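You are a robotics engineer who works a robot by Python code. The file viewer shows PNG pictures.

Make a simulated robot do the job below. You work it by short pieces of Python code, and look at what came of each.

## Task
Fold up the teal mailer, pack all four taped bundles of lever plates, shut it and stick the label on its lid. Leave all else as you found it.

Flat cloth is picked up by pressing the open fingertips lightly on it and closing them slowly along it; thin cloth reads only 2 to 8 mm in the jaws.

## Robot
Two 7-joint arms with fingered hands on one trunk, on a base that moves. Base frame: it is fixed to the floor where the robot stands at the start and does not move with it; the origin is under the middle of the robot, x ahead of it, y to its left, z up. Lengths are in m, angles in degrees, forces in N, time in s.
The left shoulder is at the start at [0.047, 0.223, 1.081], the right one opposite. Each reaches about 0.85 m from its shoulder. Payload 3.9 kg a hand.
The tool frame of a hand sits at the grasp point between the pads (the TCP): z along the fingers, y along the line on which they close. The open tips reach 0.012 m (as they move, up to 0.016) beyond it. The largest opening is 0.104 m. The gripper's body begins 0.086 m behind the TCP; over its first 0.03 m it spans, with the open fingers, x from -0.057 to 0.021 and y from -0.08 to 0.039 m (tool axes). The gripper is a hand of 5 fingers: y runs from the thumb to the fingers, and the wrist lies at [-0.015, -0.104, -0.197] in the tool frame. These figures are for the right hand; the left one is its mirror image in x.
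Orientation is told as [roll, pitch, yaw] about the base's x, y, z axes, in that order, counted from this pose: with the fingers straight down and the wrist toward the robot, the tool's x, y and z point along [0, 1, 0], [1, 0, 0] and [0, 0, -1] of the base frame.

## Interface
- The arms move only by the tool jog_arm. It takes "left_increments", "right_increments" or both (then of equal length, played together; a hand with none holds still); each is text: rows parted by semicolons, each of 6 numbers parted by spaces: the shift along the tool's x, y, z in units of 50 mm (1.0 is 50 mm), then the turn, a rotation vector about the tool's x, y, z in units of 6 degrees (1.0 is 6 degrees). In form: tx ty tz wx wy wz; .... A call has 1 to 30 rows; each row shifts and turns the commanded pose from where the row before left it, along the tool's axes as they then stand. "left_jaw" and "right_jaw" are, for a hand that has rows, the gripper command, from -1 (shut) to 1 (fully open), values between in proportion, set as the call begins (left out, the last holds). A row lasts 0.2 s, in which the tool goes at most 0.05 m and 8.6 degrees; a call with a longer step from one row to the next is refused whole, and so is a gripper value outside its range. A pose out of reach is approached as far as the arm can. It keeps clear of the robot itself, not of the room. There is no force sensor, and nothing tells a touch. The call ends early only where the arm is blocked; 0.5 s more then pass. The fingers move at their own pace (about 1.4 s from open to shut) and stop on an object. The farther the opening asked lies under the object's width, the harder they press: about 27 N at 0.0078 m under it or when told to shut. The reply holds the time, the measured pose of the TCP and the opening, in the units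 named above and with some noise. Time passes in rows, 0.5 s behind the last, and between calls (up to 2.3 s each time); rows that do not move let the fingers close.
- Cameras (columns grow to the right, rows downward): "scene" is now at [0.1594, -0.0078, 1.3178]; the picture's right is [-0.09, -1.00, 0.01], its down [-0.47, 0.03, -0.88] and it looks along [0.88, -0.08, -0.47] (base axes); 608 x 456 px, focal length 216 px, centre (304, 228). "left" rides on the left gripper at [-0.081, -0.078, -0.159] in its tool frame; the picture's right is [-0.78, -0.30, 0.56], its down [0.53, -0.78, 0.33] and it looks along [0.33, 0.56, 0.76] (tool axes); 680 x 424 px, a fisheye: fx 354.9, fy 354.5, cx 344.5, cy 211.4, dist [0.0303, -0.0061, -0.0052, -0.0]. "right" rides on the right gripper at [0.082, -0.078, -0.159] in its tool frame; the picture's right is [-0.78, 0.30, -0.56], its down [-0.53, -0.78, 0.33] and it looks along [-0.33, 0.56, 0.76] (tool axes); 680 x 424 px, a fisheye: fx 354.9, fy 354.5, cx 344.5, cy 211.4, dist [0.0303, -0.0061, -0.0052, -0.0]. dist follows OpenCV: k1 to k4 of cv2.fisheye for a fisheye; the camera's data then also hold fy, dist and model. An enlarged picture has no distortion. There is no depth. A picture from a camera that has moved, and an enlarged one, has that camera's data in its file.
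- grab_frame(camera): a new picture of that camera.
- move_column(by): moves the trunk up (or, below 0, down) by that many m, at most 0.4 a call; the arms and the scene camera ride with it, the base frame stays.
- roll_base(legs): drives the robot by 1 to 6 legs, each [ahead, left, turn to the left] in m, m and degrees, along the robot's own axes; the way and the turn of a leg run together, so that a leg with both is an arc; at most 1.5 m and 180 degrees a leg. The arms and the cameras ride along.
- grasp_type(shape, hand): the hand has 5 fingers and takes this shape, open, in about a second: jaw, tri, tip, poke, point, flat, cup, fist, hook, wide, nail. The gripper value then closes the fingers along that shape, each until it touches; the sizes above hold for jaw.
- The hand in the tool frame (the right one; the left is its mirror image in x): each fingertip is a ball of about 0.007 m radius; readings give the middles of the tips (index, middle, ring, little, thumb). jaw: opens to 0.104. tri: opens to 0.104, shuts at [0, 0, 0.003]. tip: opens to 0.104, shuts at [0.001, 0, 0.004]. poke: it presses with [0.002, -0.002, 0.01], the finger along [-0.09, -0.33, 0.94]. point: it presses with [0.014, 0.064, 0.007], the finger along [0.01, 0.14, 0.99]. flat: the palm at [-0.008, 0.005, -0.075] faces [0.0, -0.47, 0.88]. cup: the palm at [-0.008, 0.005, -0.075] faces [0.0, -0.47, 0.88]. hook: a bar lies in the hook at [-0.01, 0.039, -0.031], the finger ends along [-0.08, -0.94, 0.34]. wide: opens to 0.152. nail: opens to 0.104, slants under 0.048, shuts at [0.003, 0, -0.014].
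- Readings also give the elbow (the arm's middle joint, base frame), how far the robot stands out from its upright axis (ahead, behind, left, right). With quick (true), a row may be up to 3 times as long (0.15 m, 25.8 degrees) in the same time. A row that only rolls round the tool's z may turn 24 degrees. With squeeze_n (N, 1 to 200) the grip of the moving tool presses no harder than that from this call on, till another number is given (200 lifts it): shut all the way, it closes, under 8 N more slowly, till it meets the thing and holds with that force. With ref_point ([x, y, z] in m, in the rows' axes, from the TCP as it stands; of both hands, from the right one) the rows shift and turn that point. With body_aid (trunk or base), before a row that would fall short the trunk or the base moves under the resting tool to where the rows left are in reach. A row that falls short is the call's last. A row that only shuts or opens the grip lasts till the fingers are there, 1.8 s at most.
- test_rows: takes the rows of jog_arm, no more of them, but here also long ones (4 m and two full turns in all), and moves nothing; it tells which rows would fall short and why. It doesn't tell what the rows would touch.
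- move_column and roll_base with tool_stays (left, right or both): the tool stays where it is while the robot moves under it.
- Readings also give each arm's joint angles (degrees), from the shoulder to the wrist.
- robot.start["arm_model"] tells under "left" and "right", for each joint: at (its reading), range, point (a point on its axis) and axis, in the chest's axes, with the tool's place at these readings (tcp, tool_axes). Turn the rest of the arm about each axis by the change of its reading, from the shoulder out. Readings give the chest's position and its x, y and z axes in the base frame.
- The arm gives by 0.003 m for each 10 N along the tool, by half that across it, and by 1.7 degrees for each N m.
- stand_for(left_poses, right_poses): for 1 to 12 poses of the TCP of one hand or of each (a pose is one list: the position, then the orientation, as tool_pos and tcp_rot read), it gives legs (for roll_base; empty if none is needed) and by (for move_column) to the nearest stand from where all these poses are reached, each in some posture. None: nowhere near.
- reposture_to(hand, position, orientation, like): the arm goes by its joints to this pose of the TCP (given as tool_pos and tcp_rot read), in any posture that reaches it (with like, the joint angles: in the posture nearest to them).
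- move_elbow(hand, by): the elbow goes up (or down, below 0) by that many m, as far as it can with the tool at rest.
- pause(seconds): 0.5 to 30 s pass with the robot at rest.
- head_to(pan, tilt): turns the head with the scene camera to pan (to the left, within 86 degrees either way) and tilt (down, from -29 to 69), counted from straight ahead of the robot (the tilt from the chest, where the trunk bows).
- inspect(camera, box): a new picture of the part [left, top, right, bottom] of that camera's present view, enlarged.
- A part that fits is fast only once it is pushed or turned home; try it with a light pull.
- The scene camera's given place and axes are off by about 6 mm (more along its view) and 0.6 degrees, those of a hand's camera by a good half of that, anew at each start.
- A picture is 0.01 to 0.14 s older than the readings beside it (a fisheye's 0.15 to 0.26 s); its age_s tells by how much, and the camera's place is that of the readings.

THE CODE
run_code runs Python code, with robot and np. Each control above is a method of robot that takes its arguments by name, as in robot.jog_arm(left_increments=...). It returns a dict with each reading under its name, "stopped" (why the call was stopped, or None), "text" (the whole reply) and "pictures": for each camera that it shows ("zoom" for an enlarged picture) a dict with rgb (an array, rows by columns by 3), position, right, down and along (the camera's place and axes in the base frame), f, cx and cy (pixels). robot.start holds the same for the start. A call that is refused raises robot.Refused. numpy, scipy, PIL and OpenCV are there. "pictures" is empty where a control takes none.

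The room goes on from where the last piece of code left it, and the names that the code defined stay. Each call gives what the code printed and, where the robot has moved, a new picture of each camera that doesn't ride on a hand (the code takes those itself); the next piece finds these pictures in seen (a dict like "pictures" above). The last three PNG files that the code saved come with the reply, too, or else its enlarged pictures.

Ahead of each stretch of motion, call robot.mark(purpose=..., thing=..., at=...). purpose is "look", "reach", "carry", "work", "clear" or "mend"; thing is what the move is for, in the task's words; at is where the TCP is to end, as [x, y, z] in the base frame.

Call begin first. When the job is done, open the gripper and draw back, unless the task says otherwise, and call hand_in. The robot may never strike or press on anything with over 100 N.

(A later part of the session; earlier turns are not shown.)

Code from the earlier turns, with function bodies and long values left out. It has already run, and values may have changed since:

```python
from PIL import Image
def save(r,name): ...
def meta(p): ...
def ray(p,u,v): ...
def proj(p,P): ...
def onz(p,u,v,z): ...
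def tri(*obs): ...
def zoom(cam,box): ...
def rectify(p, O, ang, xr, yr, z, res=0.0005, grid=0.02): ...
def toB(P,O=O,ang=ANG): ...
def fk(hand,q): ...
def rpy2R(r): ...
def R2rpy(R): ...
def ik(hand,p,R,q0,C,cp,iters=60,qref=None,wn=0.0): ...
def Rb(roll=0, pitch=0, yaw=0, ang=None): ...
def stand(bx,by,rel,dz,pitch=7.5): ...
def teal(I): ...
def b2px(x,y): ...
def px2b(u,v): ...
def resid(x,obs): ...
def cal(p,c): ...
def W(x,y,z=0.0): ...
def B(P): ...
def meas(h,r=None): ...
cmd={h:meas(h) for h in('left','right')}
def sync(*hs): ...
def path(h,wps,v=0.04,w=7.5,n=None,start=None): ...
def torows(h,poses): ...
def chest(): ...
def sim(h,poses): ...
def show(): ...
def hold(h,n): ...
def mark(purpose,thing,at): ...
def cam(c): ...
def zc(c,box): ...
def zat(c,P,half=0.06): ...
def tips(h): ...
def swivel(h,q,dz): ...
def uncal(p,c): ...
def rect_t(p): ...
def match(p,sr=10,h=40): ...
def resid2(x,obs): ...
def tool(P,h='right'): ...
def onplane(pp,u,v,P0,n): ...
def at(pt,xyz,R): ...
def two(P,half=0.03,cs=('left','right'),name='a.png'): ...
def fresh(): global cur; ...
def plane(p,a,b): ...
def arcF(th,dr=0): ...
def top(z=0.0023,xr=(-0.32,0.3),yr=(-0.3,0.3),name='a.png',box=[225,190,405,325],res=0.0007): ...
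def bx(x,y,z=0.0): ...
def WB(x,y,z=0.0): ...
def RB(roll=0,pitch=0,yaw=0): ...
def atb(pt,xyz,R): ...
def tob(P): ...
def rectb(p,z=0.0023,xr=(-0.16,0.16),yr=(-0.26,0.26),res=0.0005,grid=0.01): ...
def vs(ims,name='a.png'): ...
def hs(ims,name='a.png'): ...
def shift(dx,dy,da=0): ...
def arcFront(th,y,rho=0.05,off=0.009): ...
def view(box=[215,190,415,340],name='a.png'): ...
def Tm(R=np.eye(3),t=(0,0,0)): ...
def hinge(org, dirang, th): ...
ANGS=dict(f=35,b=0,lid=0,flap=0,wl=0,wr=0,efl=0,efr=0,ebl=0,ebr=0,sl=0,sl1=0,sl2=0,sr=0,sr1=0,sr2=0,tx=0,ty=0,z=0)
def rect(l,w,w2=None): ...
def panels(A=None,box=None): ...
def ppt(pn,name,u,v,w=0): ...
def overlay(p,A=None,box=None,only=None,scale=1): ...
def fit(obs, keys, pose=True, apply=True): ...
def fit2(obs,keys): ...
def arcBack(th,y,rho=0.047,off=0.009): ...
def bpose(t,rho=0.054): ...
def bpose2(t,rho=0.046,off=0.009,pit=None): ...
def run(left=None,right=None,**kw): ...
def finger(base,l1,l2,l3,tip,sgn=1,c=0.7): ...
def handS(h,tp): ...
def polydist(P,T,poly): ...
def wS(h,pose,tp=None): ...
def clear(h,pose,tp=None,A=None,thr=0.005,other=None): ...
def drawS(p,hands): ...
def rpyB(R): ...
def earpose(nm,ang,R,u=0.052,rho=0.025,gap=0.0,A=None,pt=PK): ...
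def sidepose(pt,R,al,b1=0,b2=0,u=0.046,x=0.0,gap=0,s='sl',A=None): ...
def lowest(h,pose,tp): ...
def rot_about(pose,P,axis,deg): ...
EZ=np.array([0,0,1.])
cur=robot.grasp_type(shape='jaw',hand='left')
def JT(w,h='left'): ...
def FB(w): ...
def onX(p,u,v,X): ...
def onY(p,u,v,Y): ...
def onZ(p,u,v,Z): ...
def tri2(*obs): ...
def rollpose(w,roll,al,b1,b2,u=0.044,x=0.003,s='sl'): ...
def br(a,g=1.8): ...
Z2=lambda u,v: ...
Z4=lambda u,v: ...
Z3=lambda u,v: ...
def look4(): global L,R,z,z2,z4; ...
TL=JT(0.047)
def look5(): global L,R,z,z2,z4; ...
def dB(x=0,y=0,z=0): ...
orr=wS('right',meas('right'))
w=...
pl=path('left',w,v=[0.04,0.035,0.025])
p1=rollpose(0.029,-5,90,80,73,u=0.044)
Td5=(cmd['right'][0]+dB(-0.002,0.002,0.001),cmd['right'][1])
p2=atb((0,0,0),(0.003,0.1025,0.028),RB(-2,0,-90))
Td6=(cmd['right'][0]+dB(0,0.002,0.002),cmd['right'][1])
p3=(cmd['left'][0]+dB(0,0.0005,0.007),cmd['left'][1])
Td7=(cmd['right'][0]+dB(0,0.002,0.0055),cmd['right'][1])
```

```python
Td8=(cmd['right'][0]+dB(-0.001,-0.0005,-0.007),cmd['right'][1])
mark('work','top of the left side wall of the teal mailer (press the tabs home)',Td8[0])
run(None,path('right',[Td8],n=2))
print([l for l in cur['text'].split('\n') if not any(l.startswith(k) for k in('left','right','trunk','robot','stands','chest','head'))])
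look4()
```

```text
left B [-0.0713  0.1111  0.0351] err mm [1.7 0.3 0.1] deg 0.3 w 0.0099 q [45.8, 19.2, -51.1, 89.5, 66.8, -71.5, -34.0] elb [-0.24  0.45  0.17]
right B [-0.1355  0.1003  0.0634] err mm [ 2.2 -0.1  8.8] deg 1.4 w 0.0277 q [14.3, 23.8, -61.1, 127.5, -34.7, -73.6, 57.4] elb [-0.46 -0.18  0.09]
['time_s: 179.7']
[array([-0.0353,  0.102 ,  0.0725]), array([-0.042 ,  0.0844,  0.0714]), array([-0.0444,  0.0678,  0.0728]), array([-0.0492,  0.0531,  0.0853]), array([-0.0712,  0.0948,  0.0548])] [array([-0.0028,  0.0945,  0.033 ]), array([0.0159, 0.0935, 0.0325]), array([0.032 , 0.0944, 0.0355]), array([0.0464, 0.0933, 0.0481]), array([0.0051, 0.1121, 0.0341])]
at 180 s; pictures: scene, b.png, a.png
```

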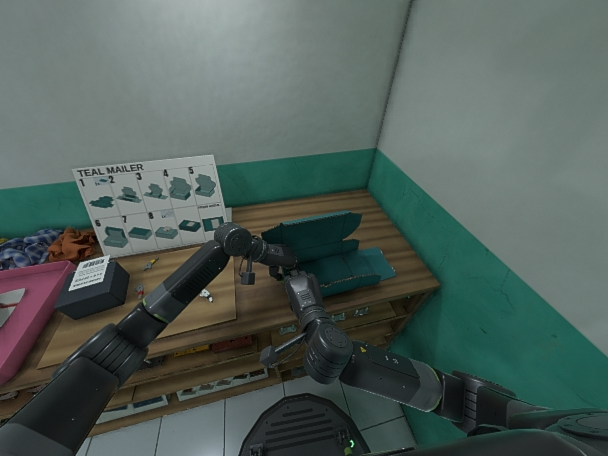

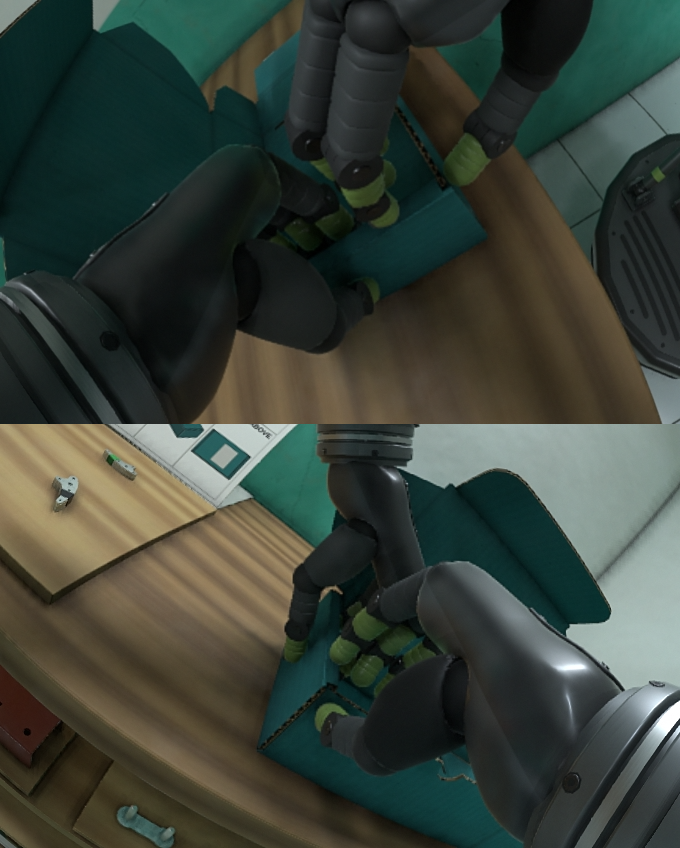

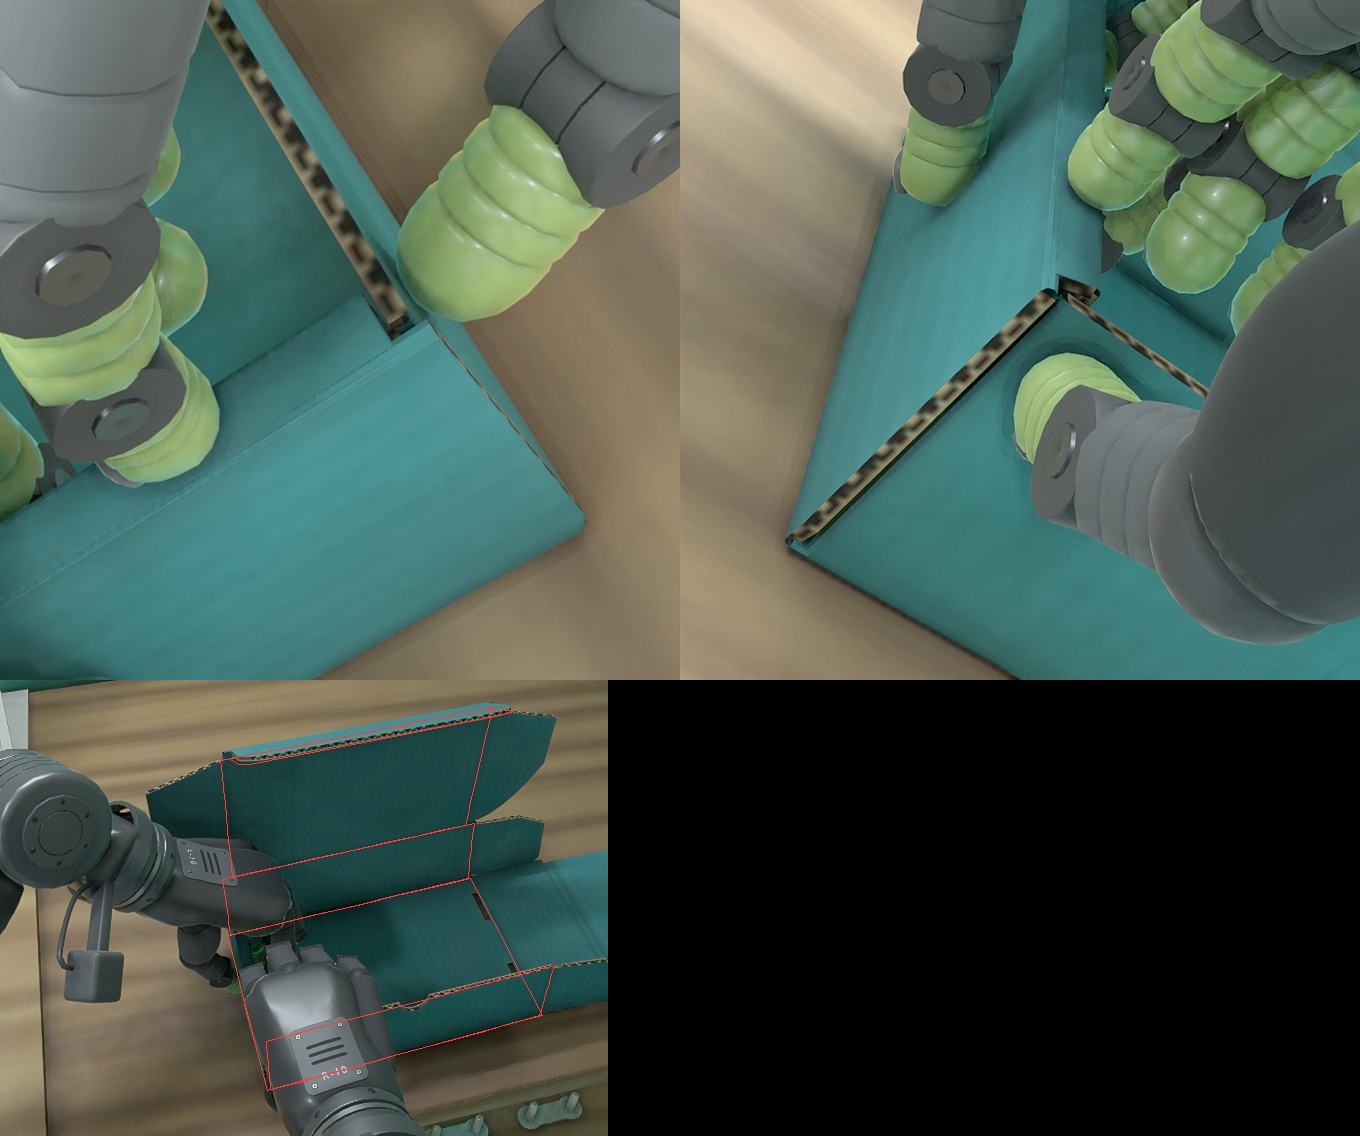

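```python
Td9=(cmd['right'][0]+dB(-0.001,0,0.0135),cmd['right'][1])
p4=(cmd['left'][0]+dB(0,0,0.001),cmd['left'][1])
mark('work','left inner wall of the teal mailer (press it out against the ears)',p4[0])
run([p4]*4,path('right',[Td9],n=2),left_jaw=-1)
print([l for l in cur['text'].split('\n') if not any(l.startswith(k) for k in('left','right','trunk','robot','stands','chest','head'))])
look4()
z11=zat('right',WB(-0.055,0.1,0.055),0.022);z12=zat('scene',WB(0,0.09,0.02),0.05);hs([br(z11['rgb'],1.6),br(z12['rgb'],2)],'c.png')
```

```text
left B [-0.0714  0.1118  0.037 ] err mm [1.6 1.  1. ] deg 0.3 w 0.0092 q [45.7, 19.4, -51.1, 90.1, 66.7, -71.7, -33.5] elb [-0.25  0.45  0.17]
right B [-0.1366  0.1014  0.0671] err mm [ 2.   1.1 -1. ] deg 0.2 w 0.025 q [14.8, 23.1, -60.7, 128.5, -32.8, -75.7, 55.3] elb [-0.45 -0.18  0.09]
['time_s: 181.6']
[array([-0.0433,  0.1033,  0.0733]), array([-0.0415,  0.0863,  0.0753]), array([-0.0424,  0.0692,  0.0782]), array([-0.0467,  0.0549,  0.089 ]), array([-0.0773,  0.0956,  0.0541])] [array([-0.0029,  0.0952,  0.0349]), array([0.0155, 0.0952, 0.0351]), array([0.0319, 0.095 , 0.0374]), array([0.0459, 0.0937, 0.0507]), array([0.005 , 0.1128, 0.036 ])]
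at 182 s; pictures: scene, b.png, a.png, c.png
```

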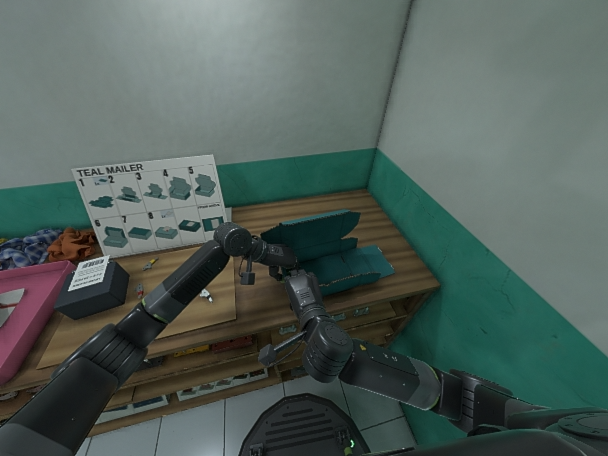

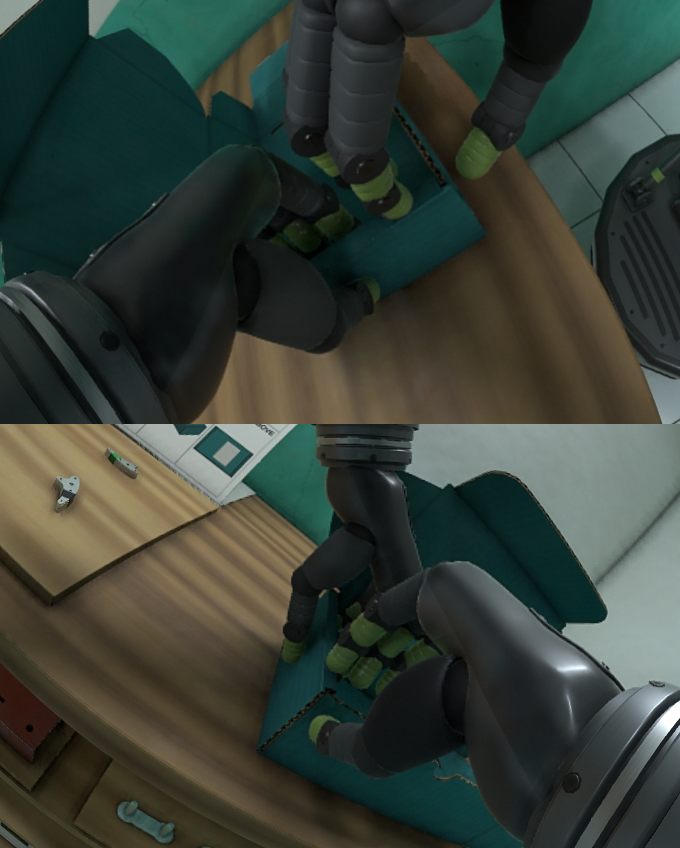

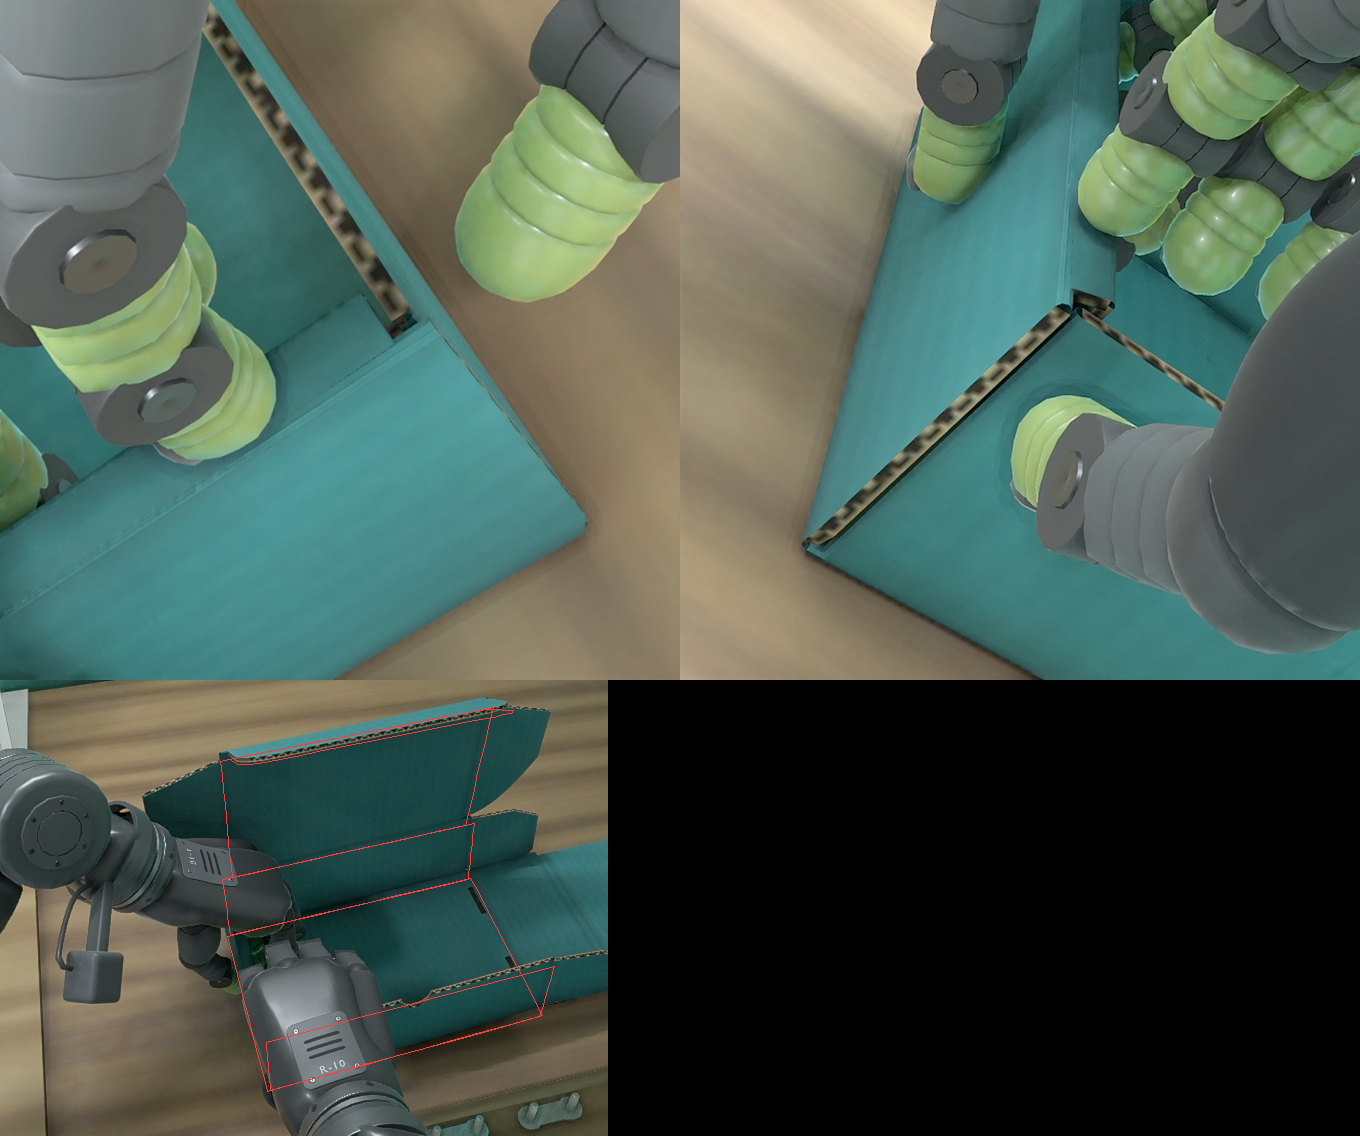

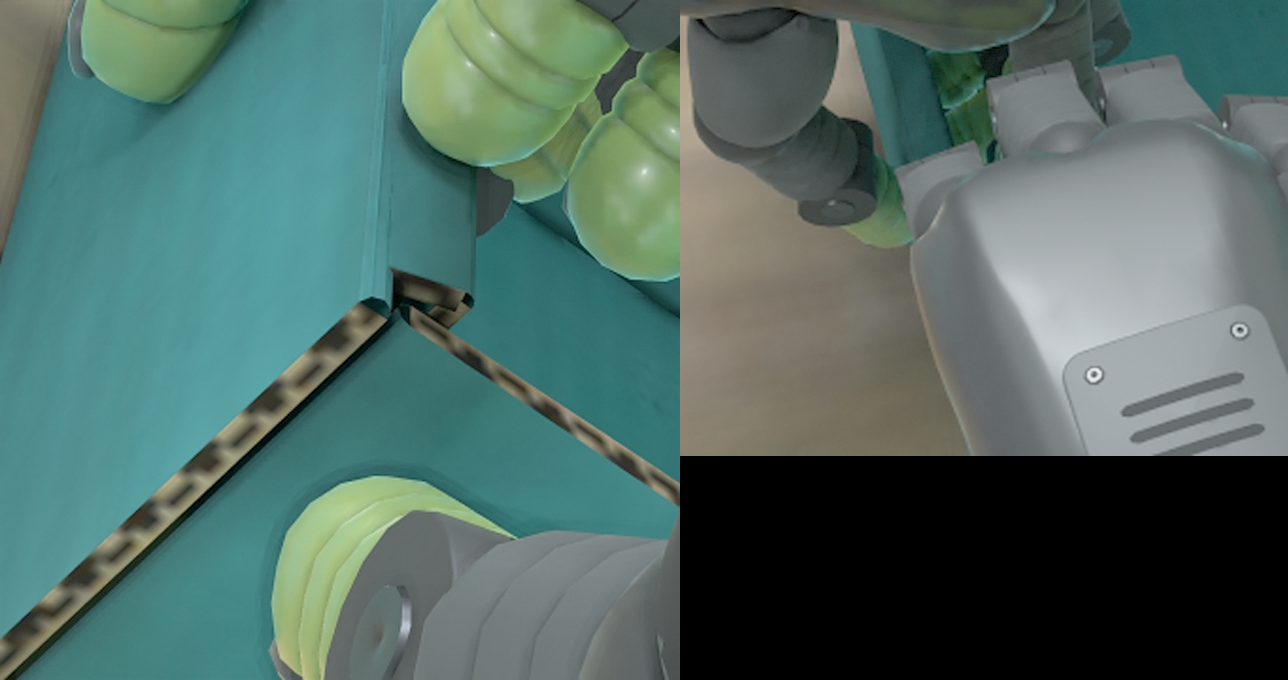

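```python
ITn=np.array(cur['right_fingertips'][0]);print(tob(cmd['right'][0]+cmd['right'][1]@ITn))
Ta=(cmd['right'][0]+dB(0,-0.002,0),cmd['right'][1]);Tb=(cmd['right'][0]+dB(0,-0.002,-0.0145),cmd['right'][1])
p5=(cmd['left'][0]+dB(0,-0.0005,-0.008),cmd['left'][1])
mark('work','left inner wall of the teal mailer (press the tabs home)',p5[0])
run(path('left',[p5],n=3),[Ta]+path('right',[Tb],n=2,start=Ta))
print([l for l in cur['text'].split('\n') if not any(l.startswith(k) for k in('left','right','trunk','robot','stands','chest','head'))])
look4()
z11=zat('right',WB(-0.055,0.1,0.055),0.022);hs([br(z11['rgb'],1.6)],'c.png')
```

```text
[-0.0453  0.1022  0.0742]
left B [-0.0734  0.1121  0.0346] err mm [-0.4  1.8  6.6] deg 0.4 w 0.0093 q [45.3, 19.4, -51.1, 89.8, 66.5, -71.0, -34.0] elb [-0.25  0.46  0.17]
right B [-0.14    0.0995  0.0648] err mm [-1.4  1.2 11.2] deg 1.8 w 0.025 q [13.5, 24.1, -60.8, 128.0, -34.9, -73.1, 57.2] elb [-0.46 -0.19  0.09]
['time_s: 182.7']
[array([-0.0436,  0.1002,  0.0733]), array([-0.0455,  0.0844,  0.0723]), array([-0.046 ,  0.0674,  0.0761]), array([-0.0505,  0.0529,  0.0867]), array([-0.0804,  0.0938,  0.0514])] [array([-0.0048,  0.0956,  0.0325]), array([0.0144, 0.0939, 0.0333]), array([0.03  , 0.0955, 0.0352]), array([0.0438, 0.0942, 0.0486]), array([0.003 , 0.1132, 0.0336])]
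at 183 s; pictures: scene, b.png, a.png, c.png
```

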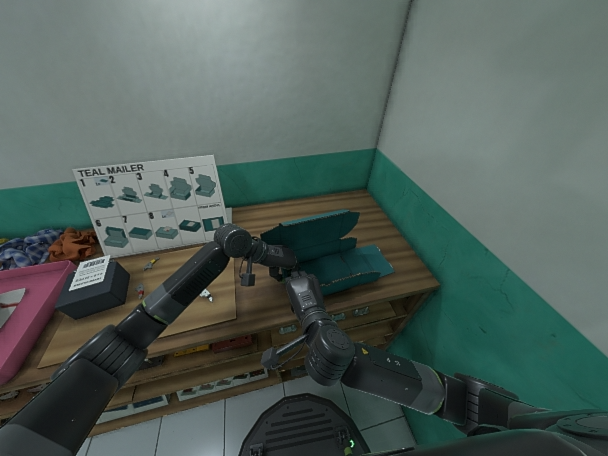

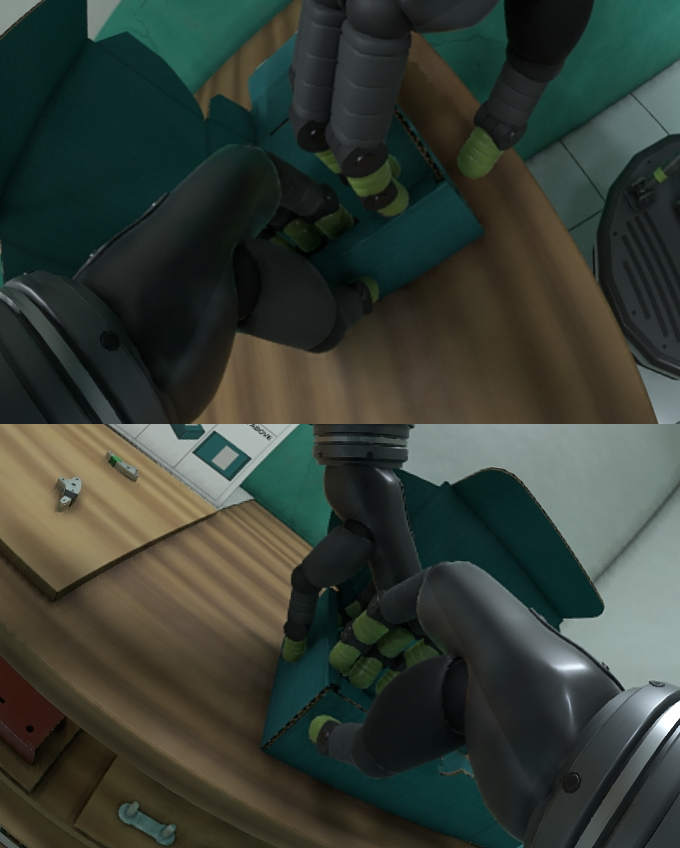

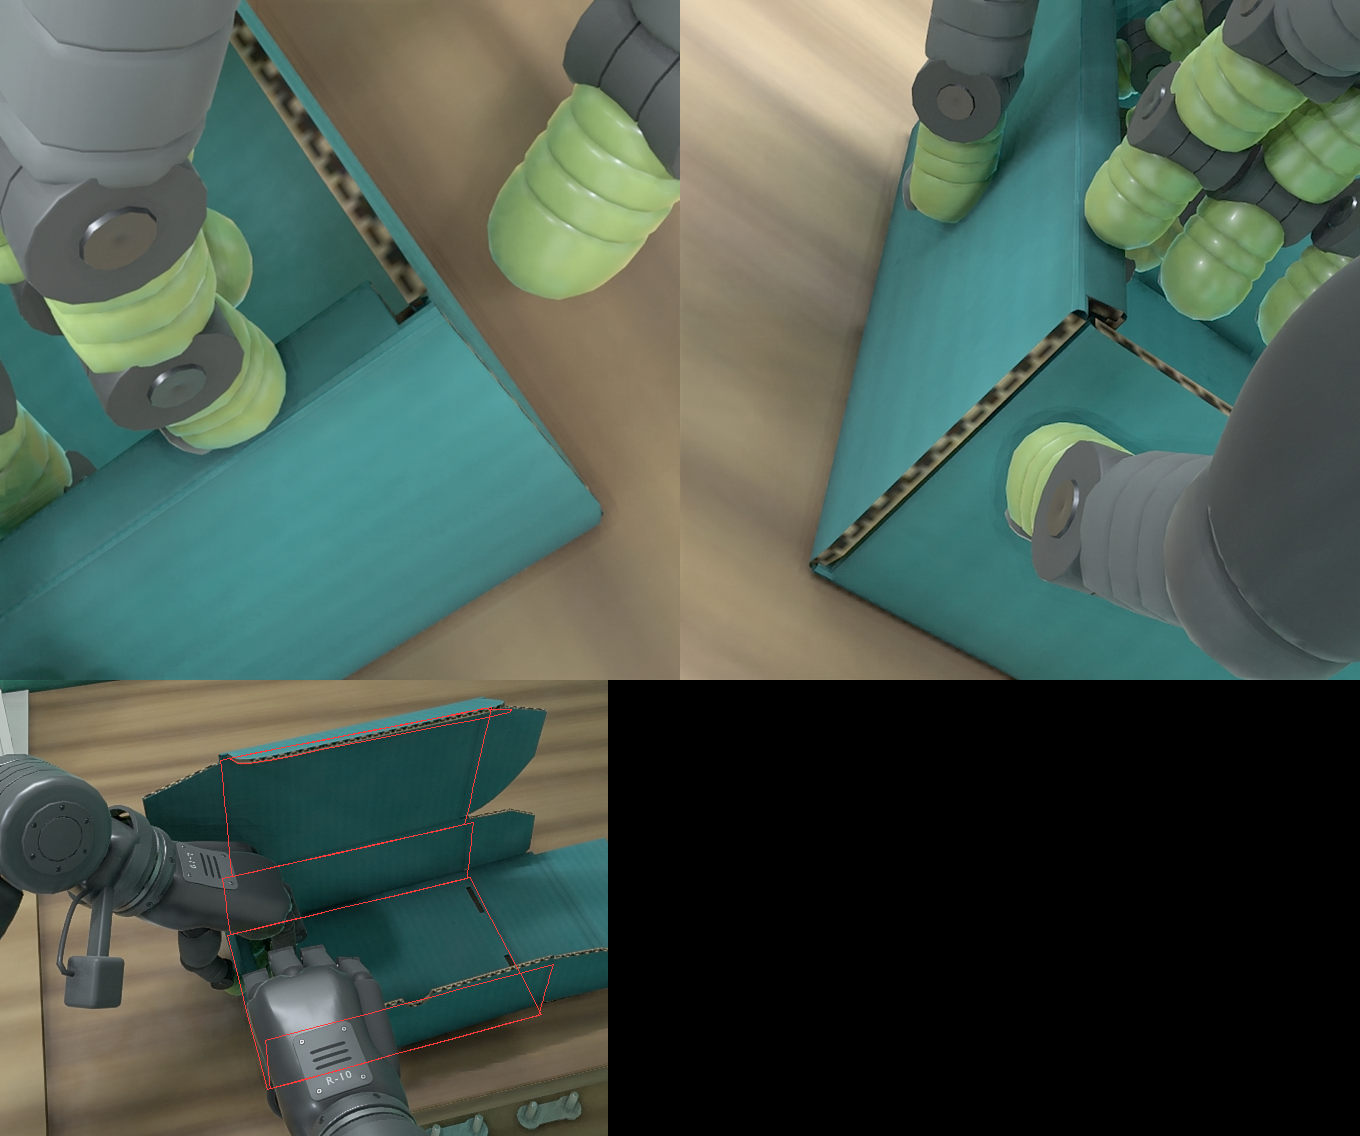

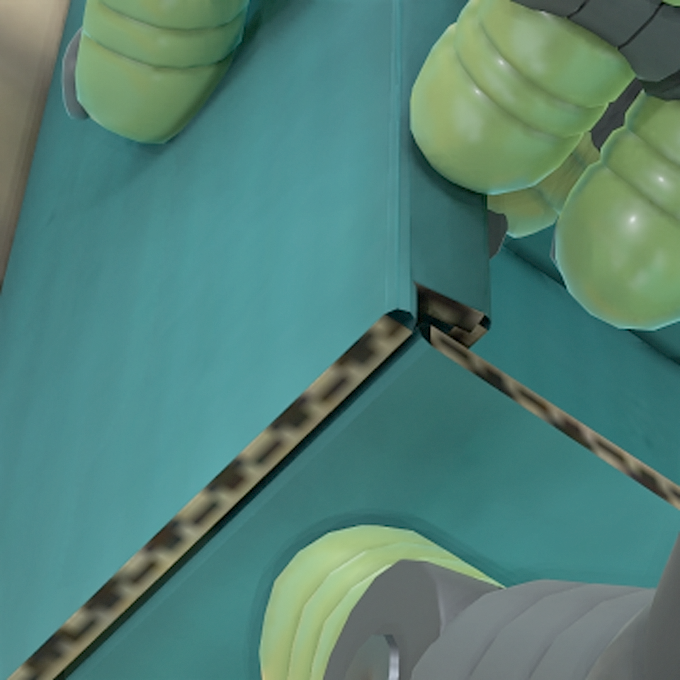

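```python
w=[(cmd['right'][0]+EZ*0.03,cmd['right'][1]),atb((0,0,0),(-0.055,0.04,0.10),RB(-3,-22,0)),atb((0,0,0),(-0.025,-0.03,0.105),RB(-3,-12,0))]
pr=path('right',w,v=[0.025,0.045,0.045]);sim('right',pr)
ol=wS('left',meas('left'))
for p in pr[1:]: print(tob(p[0]).round(3),clear('right',p,None,{},0.008,ol))
print(tob(w[-1][0]+w[-1][1]@np.array([0.082,-0.078,-0.159])))
p6=(cmd['left'][0]+dB(0,0,0.004),cmd['left'][1])
mark('look','tabs of the left inner wall of the teal mailer',w[-1][0])
run(path('left',[p6],n=3),pr)
z,L,R=view([225,205,375,318]);z11=zat('right',WB(-0.02,0.1,0.01),0.05);z12=zat('scene',WB(-0.01,0.095,0.02),0.055);hs([br(z11['rgb'],2.2),br(z12['rgb'],2)],'c.png')
```

```text
right n 6 end q [ 27.  34. -38. 129.  11. -86.  41.] maxerr 0.0001 q6min -87.0 elbow Y min -0.246 z min 0.088
[-0.063  0.093  0.084] ['f-t3 5', 'sl2-t3 7', 'OTHER m2-palm 14']
[-0.059  0.059  0.097] ['OTHER m2-palm 15']
[-0.049  0.021  0.102] []
[-0.034 -0.013  0.105] []
[-0.025 -0.03   0.105] []
[-0.1344  0.0592  0.2398]
left B [-0.0737  0.1103  0.0349] err mm [-0.7  0.   2.9] deg 0.3 w 0.0092 q [45.6, 19.3, -51.1, 90.0, 66.8, -71.5, -33.7] elb [-0.24  0.46  0.17]
right B [-0.093 -0.019  0.102] err mm [ 2.2  4.3 -3. ] deg 0.2 w 0.0244 q [26.9, 33.9, -39.4, 129.5, 10.2, -86.5, 42.2] elb [-0.4  -0.24  0.14]
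at 185 s; pictures: scene, a.png, b.png, c.png
```

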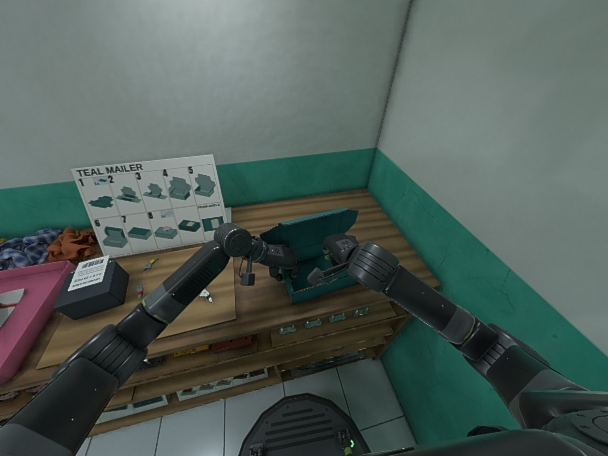

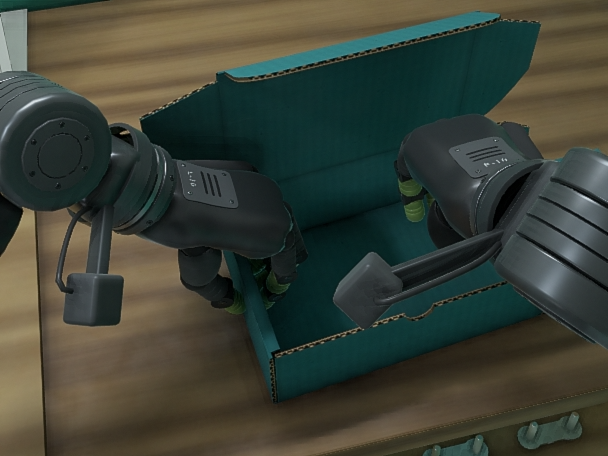

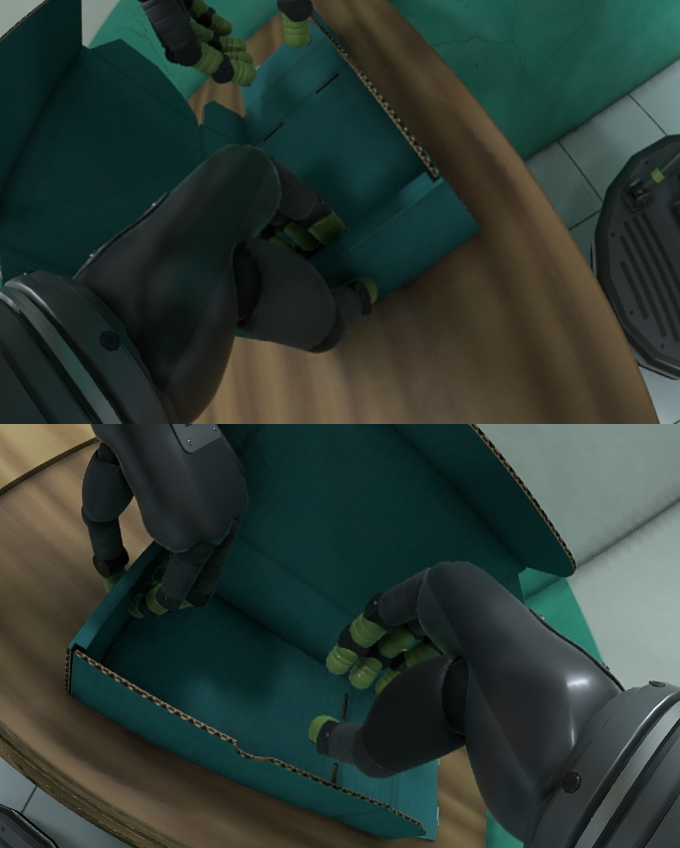

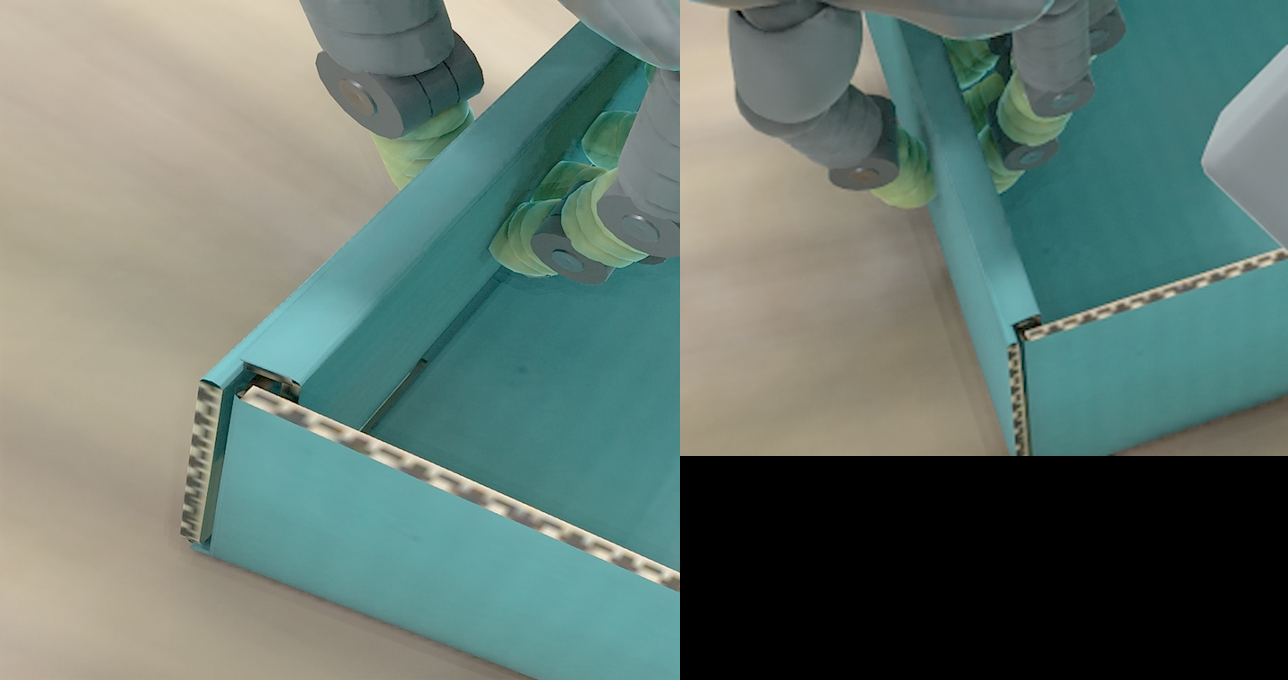

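```python
z11=zat('right',WB(-0.028,0.1,0.002),0.014);z13=zat('right',WB(0.036,0.1,0.002),0.022);z14=zat('right',WB(-0.036,-0.1,0.006),0.022)
print(z11['f'],z11['rgb'].shape)
hs([br(z11['rgb'],2.4),br(z13['rgb'],2.4)],'c.png');hs([br(z14['rgb'],1.8)],'a.png')
```

```text
2536.7 (680, 680, 3)
at 185 s; pictures: c.png, a.png
```

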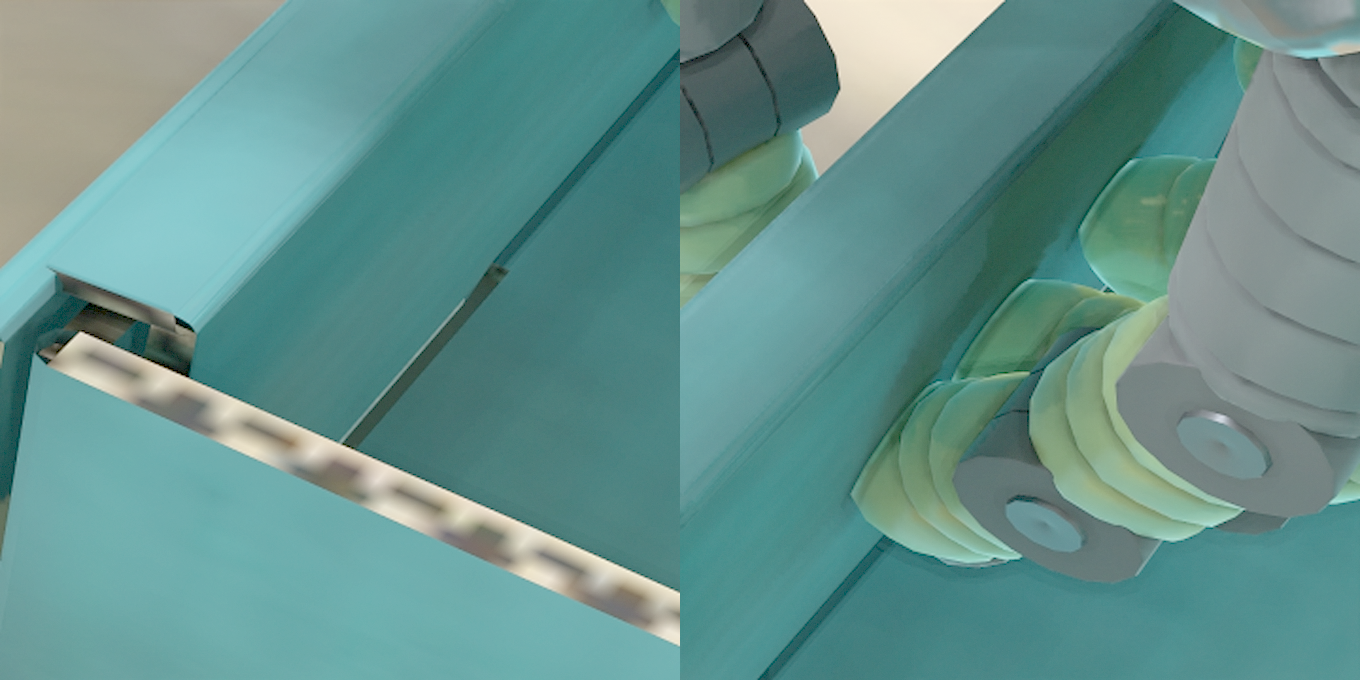

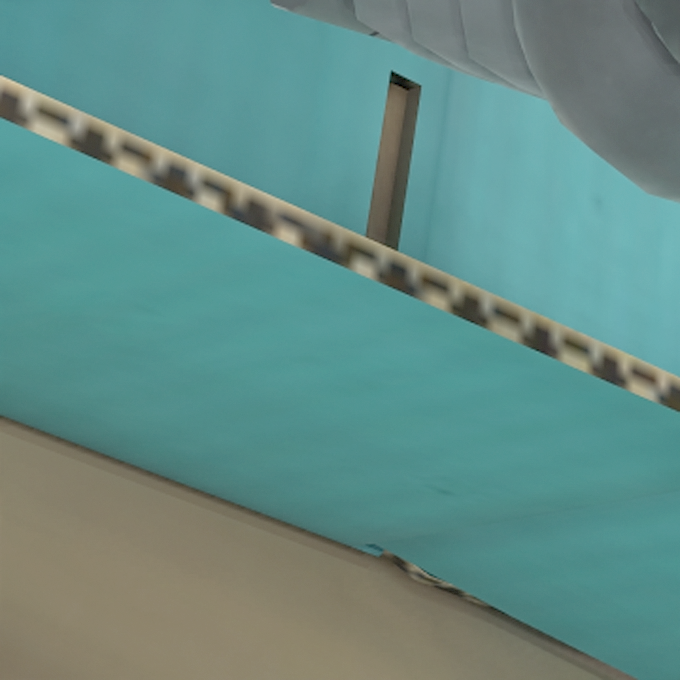

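```python
def extra(): return [l for l in cur['text'].split('\n') if not any(l.startswith(k) for k in('left','right','trunk','robot','stands','chest','head'))]
print(extra())
mark('work','left inner wall of the teal mailer (check that the tabs hold)',cmd['left'][0])
p7=(cmd['left'][0]+dB(0,-0.001,0.001),cmd['left'][1])
run([p7]*3,left_jaw=-1+2*0.017/0.104);print(extra())
z11=zat('right',WB(-0.028,0.1,0.002),0.014);z13=zat('right',WB(-0.02,0.1,0.01),0.05);z12=zat('scene',WB(-0.01,0.095,0.02),0.055);z2=zat('left',WB(-0.055,0.1,0.065),0.03)
vs([np.hstack([br(z11['rgb'],2.4),br(z13['rgb'],2.2)]),np.hstack([br(z12['rgb'],2),br(z2['rgb'][100:556],1.8)])],'c.png');print([tob(t).round(4) for t in tips('left')])
```

```text
['time_s: 185.0']
left B [-0.0709  0.1106  0.0346] err mm [2.  1.3 1.6] deg 0.5 w 0.0171 q [45.7, 19.2, -51.1, 90.0, 66.5, -71.5, -33.4] elb [-0.25  0.45  0.17]
right B [-0.0924 -0.0189  0.1019] err mm [ 2.8  4.4 -3.1] deg 0.2 w 0.0244 q [26.9, 33.9, -39.4, 129.5, 10.1, -86.5, 42.2] elb [-0.4  -0.24  0.14]
['time_s: 186.1']
[array([0.0027, 0.0895, 0.0316]), array([0.0164, 0.0896, 0.0318]), array([0.0328, 0.0897, 0.0351]), array([0.0473, 0.0896, 0.0473]), array([0.005 , 0.114 , 0.0331])]
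at 186 s; pictures: scene, c.png
```

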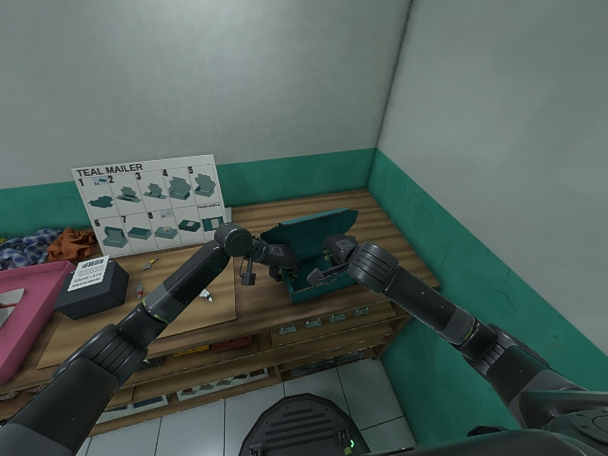

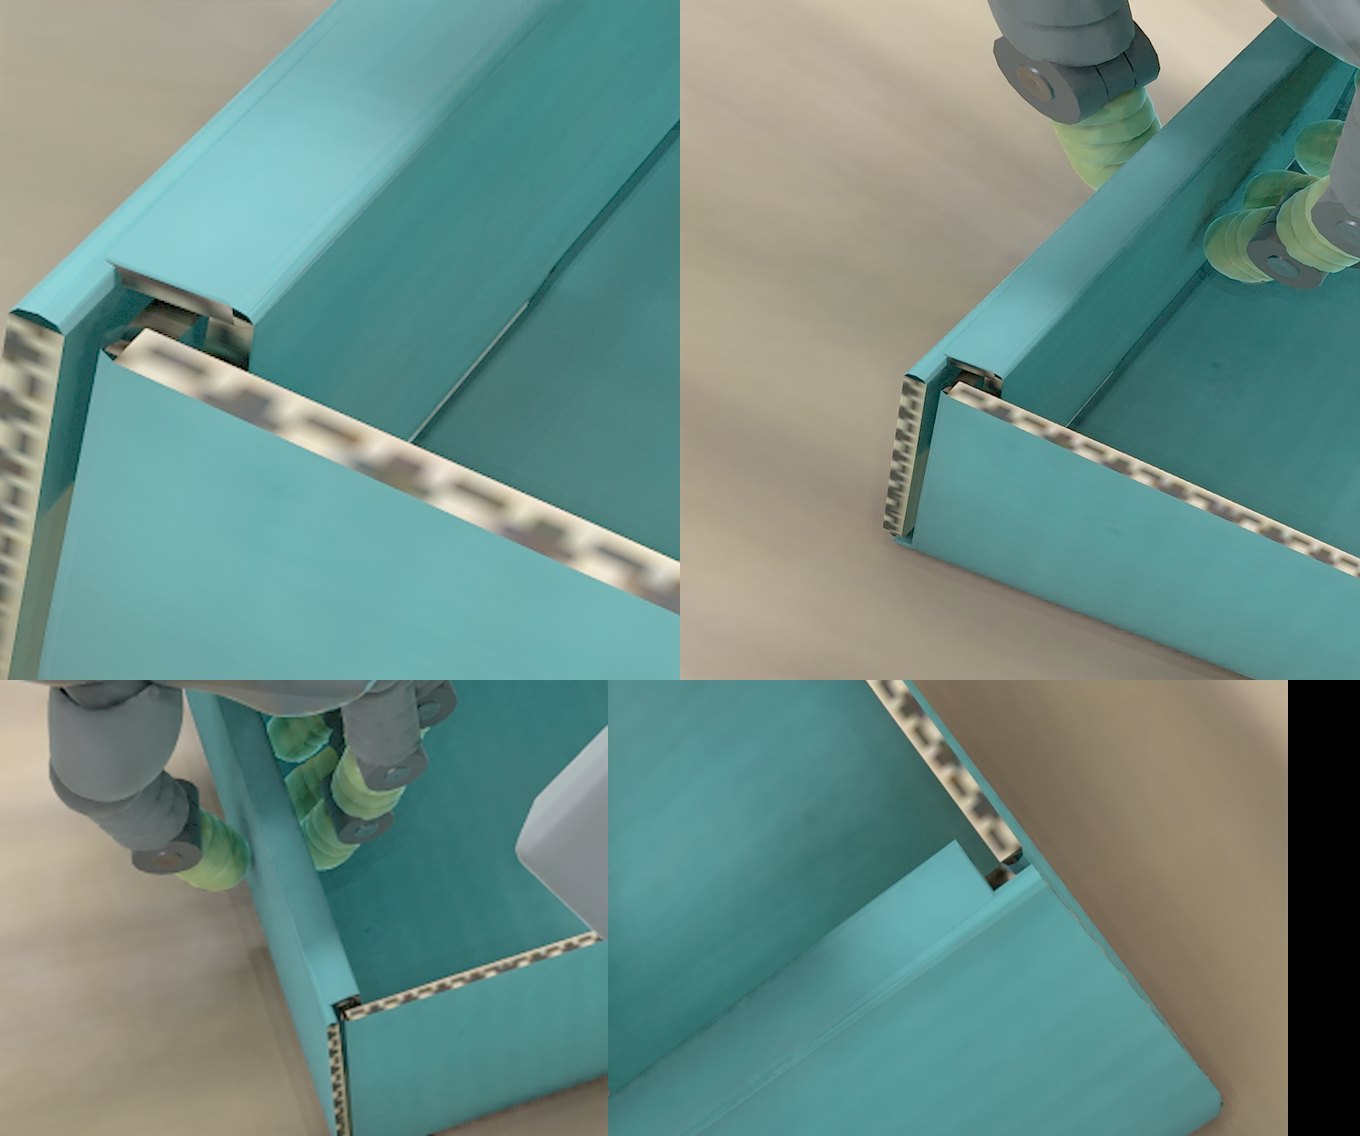

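```python
p8=(cmd['left'][0]+dB(0,-0.003,0),cmd['left'][1])
run([p8]*2,left_jaw=-1+2*0.024/0.104);print(extra())
def look6():
    global z11,z13,z12,z2
    z11=zat('right',WB(-0.028,0.1,0.002),0.014);z13=zat('right',WB(-0.02,0.1,0.01),0.05);z12=zat('scene',WB(-0.01,0.095,0.02),0.055);z2=zat('left',WB(-0.055,0.1,0.065),0.03)
    vs([np.hstack([br(z11['rgb'],2.4),br(z13['rgb'],2.2)]),np.hstack([br(z12['rgb'],2),br(z2['rgb'][100:556],1.8)])],'c.png');print([tob(t).round(4) for t in tips('left')])
look6()
```

```text
left B [-0.0729  0.1087  0.033 ] err mm [-0.1  2.4 -0. ] deg 0.5 w 0.0241 q [45.6, 19.0, -51.3, 89.9, 66.3, -71.4, -33.3] elb [-0.25  0.45  0.17]
right B [-0.0926 -0.019   0.1018] err mm [ 2.6  4.3 -3.2] deg 0.2 w 0.0244 q [26.9, 33.9, -39.4, 129.5, 10.1, -86.5, 42.2] elb [-0.4  -0.24  0.14]
['time_s: 187.4']
[array([-0.0026,  0.0816,  0.0295]), array([0.0149, 0.0821, 0.0285]), array([0.0305, 0.0822, 0.0326]), array([0.0449, 0.0817, 0.0453]), array([0.0025, 0.1203, 0.0292])]
at 187 s; pictures: scene, c.png
```

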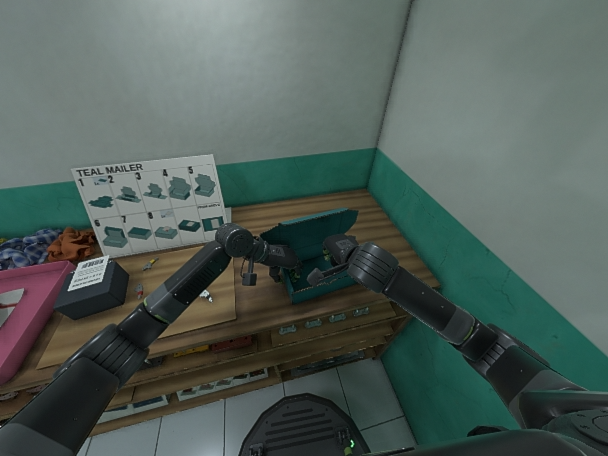

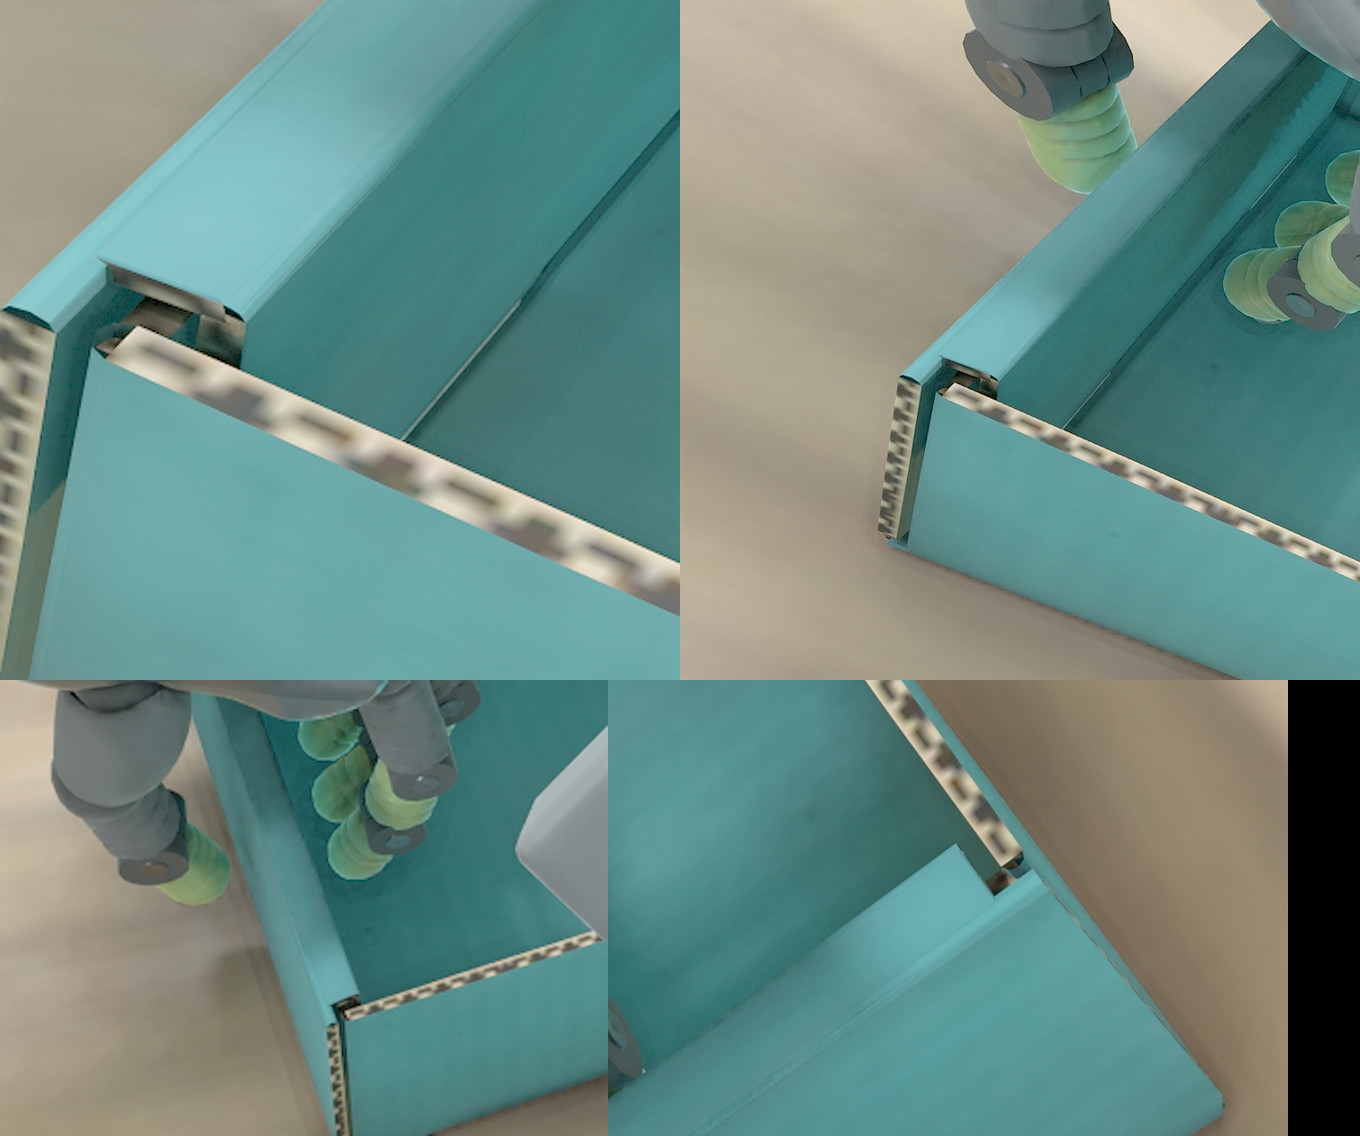

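```python
print('H2',tri2((z11,238,314),(z2,958-608,845-580)),'start',tri2((z11,103,260),(z2,995-608,895-580)),'wall top',tri2((z11,95,348),(z2,1022-608,858-580)),'H1',tri2((z11,5,308),(z2,1036-608,872-580)),'base',tri2((z13,889-680,541),(z2,1225-608,1105-580)))
z14=zat('right',WB(0.036,0.099,0.002),0.016);z15=zat('right',WB(-0.033,0.099,0.002),0.008)
big=lambda z_,g: np.asarray(Image.fromarray(br(z_['rgb'],g)).resize((680,680),Image.BICUBIC))
hs([big(z14,2.4),big(z15,2.4)],'c.png')
zcard=zc('scene',[150,165,230,225]);zc2=zc('scene',[95,205,175,255]);vs([zcard['rgb'],zc2['rgb']],'a.png')
```

```text
H2 (array([-0.06  ,  0.0942,  0.0665]), [np.float64(1.3), np.float64(1.3)]) start (array([-0.0605,  0.1007,  0.066 ]), [np.float64(1.3), np.float64(1.3)]) wall top (array([-0.0642,  0.0981,  0.0646]), [np.float64(1.2), np.float64(1.2)]) H1 (array([-0.065 ,  0.1017,  0.0668]), [np.float64(0.9), np.float64(0.9)]) base (array([-0.0637,  0.101 , -0.001 ]), [np.float64(1.4), np.float64(1.4)])
at 187 s; pictures: c.png, a.png
```

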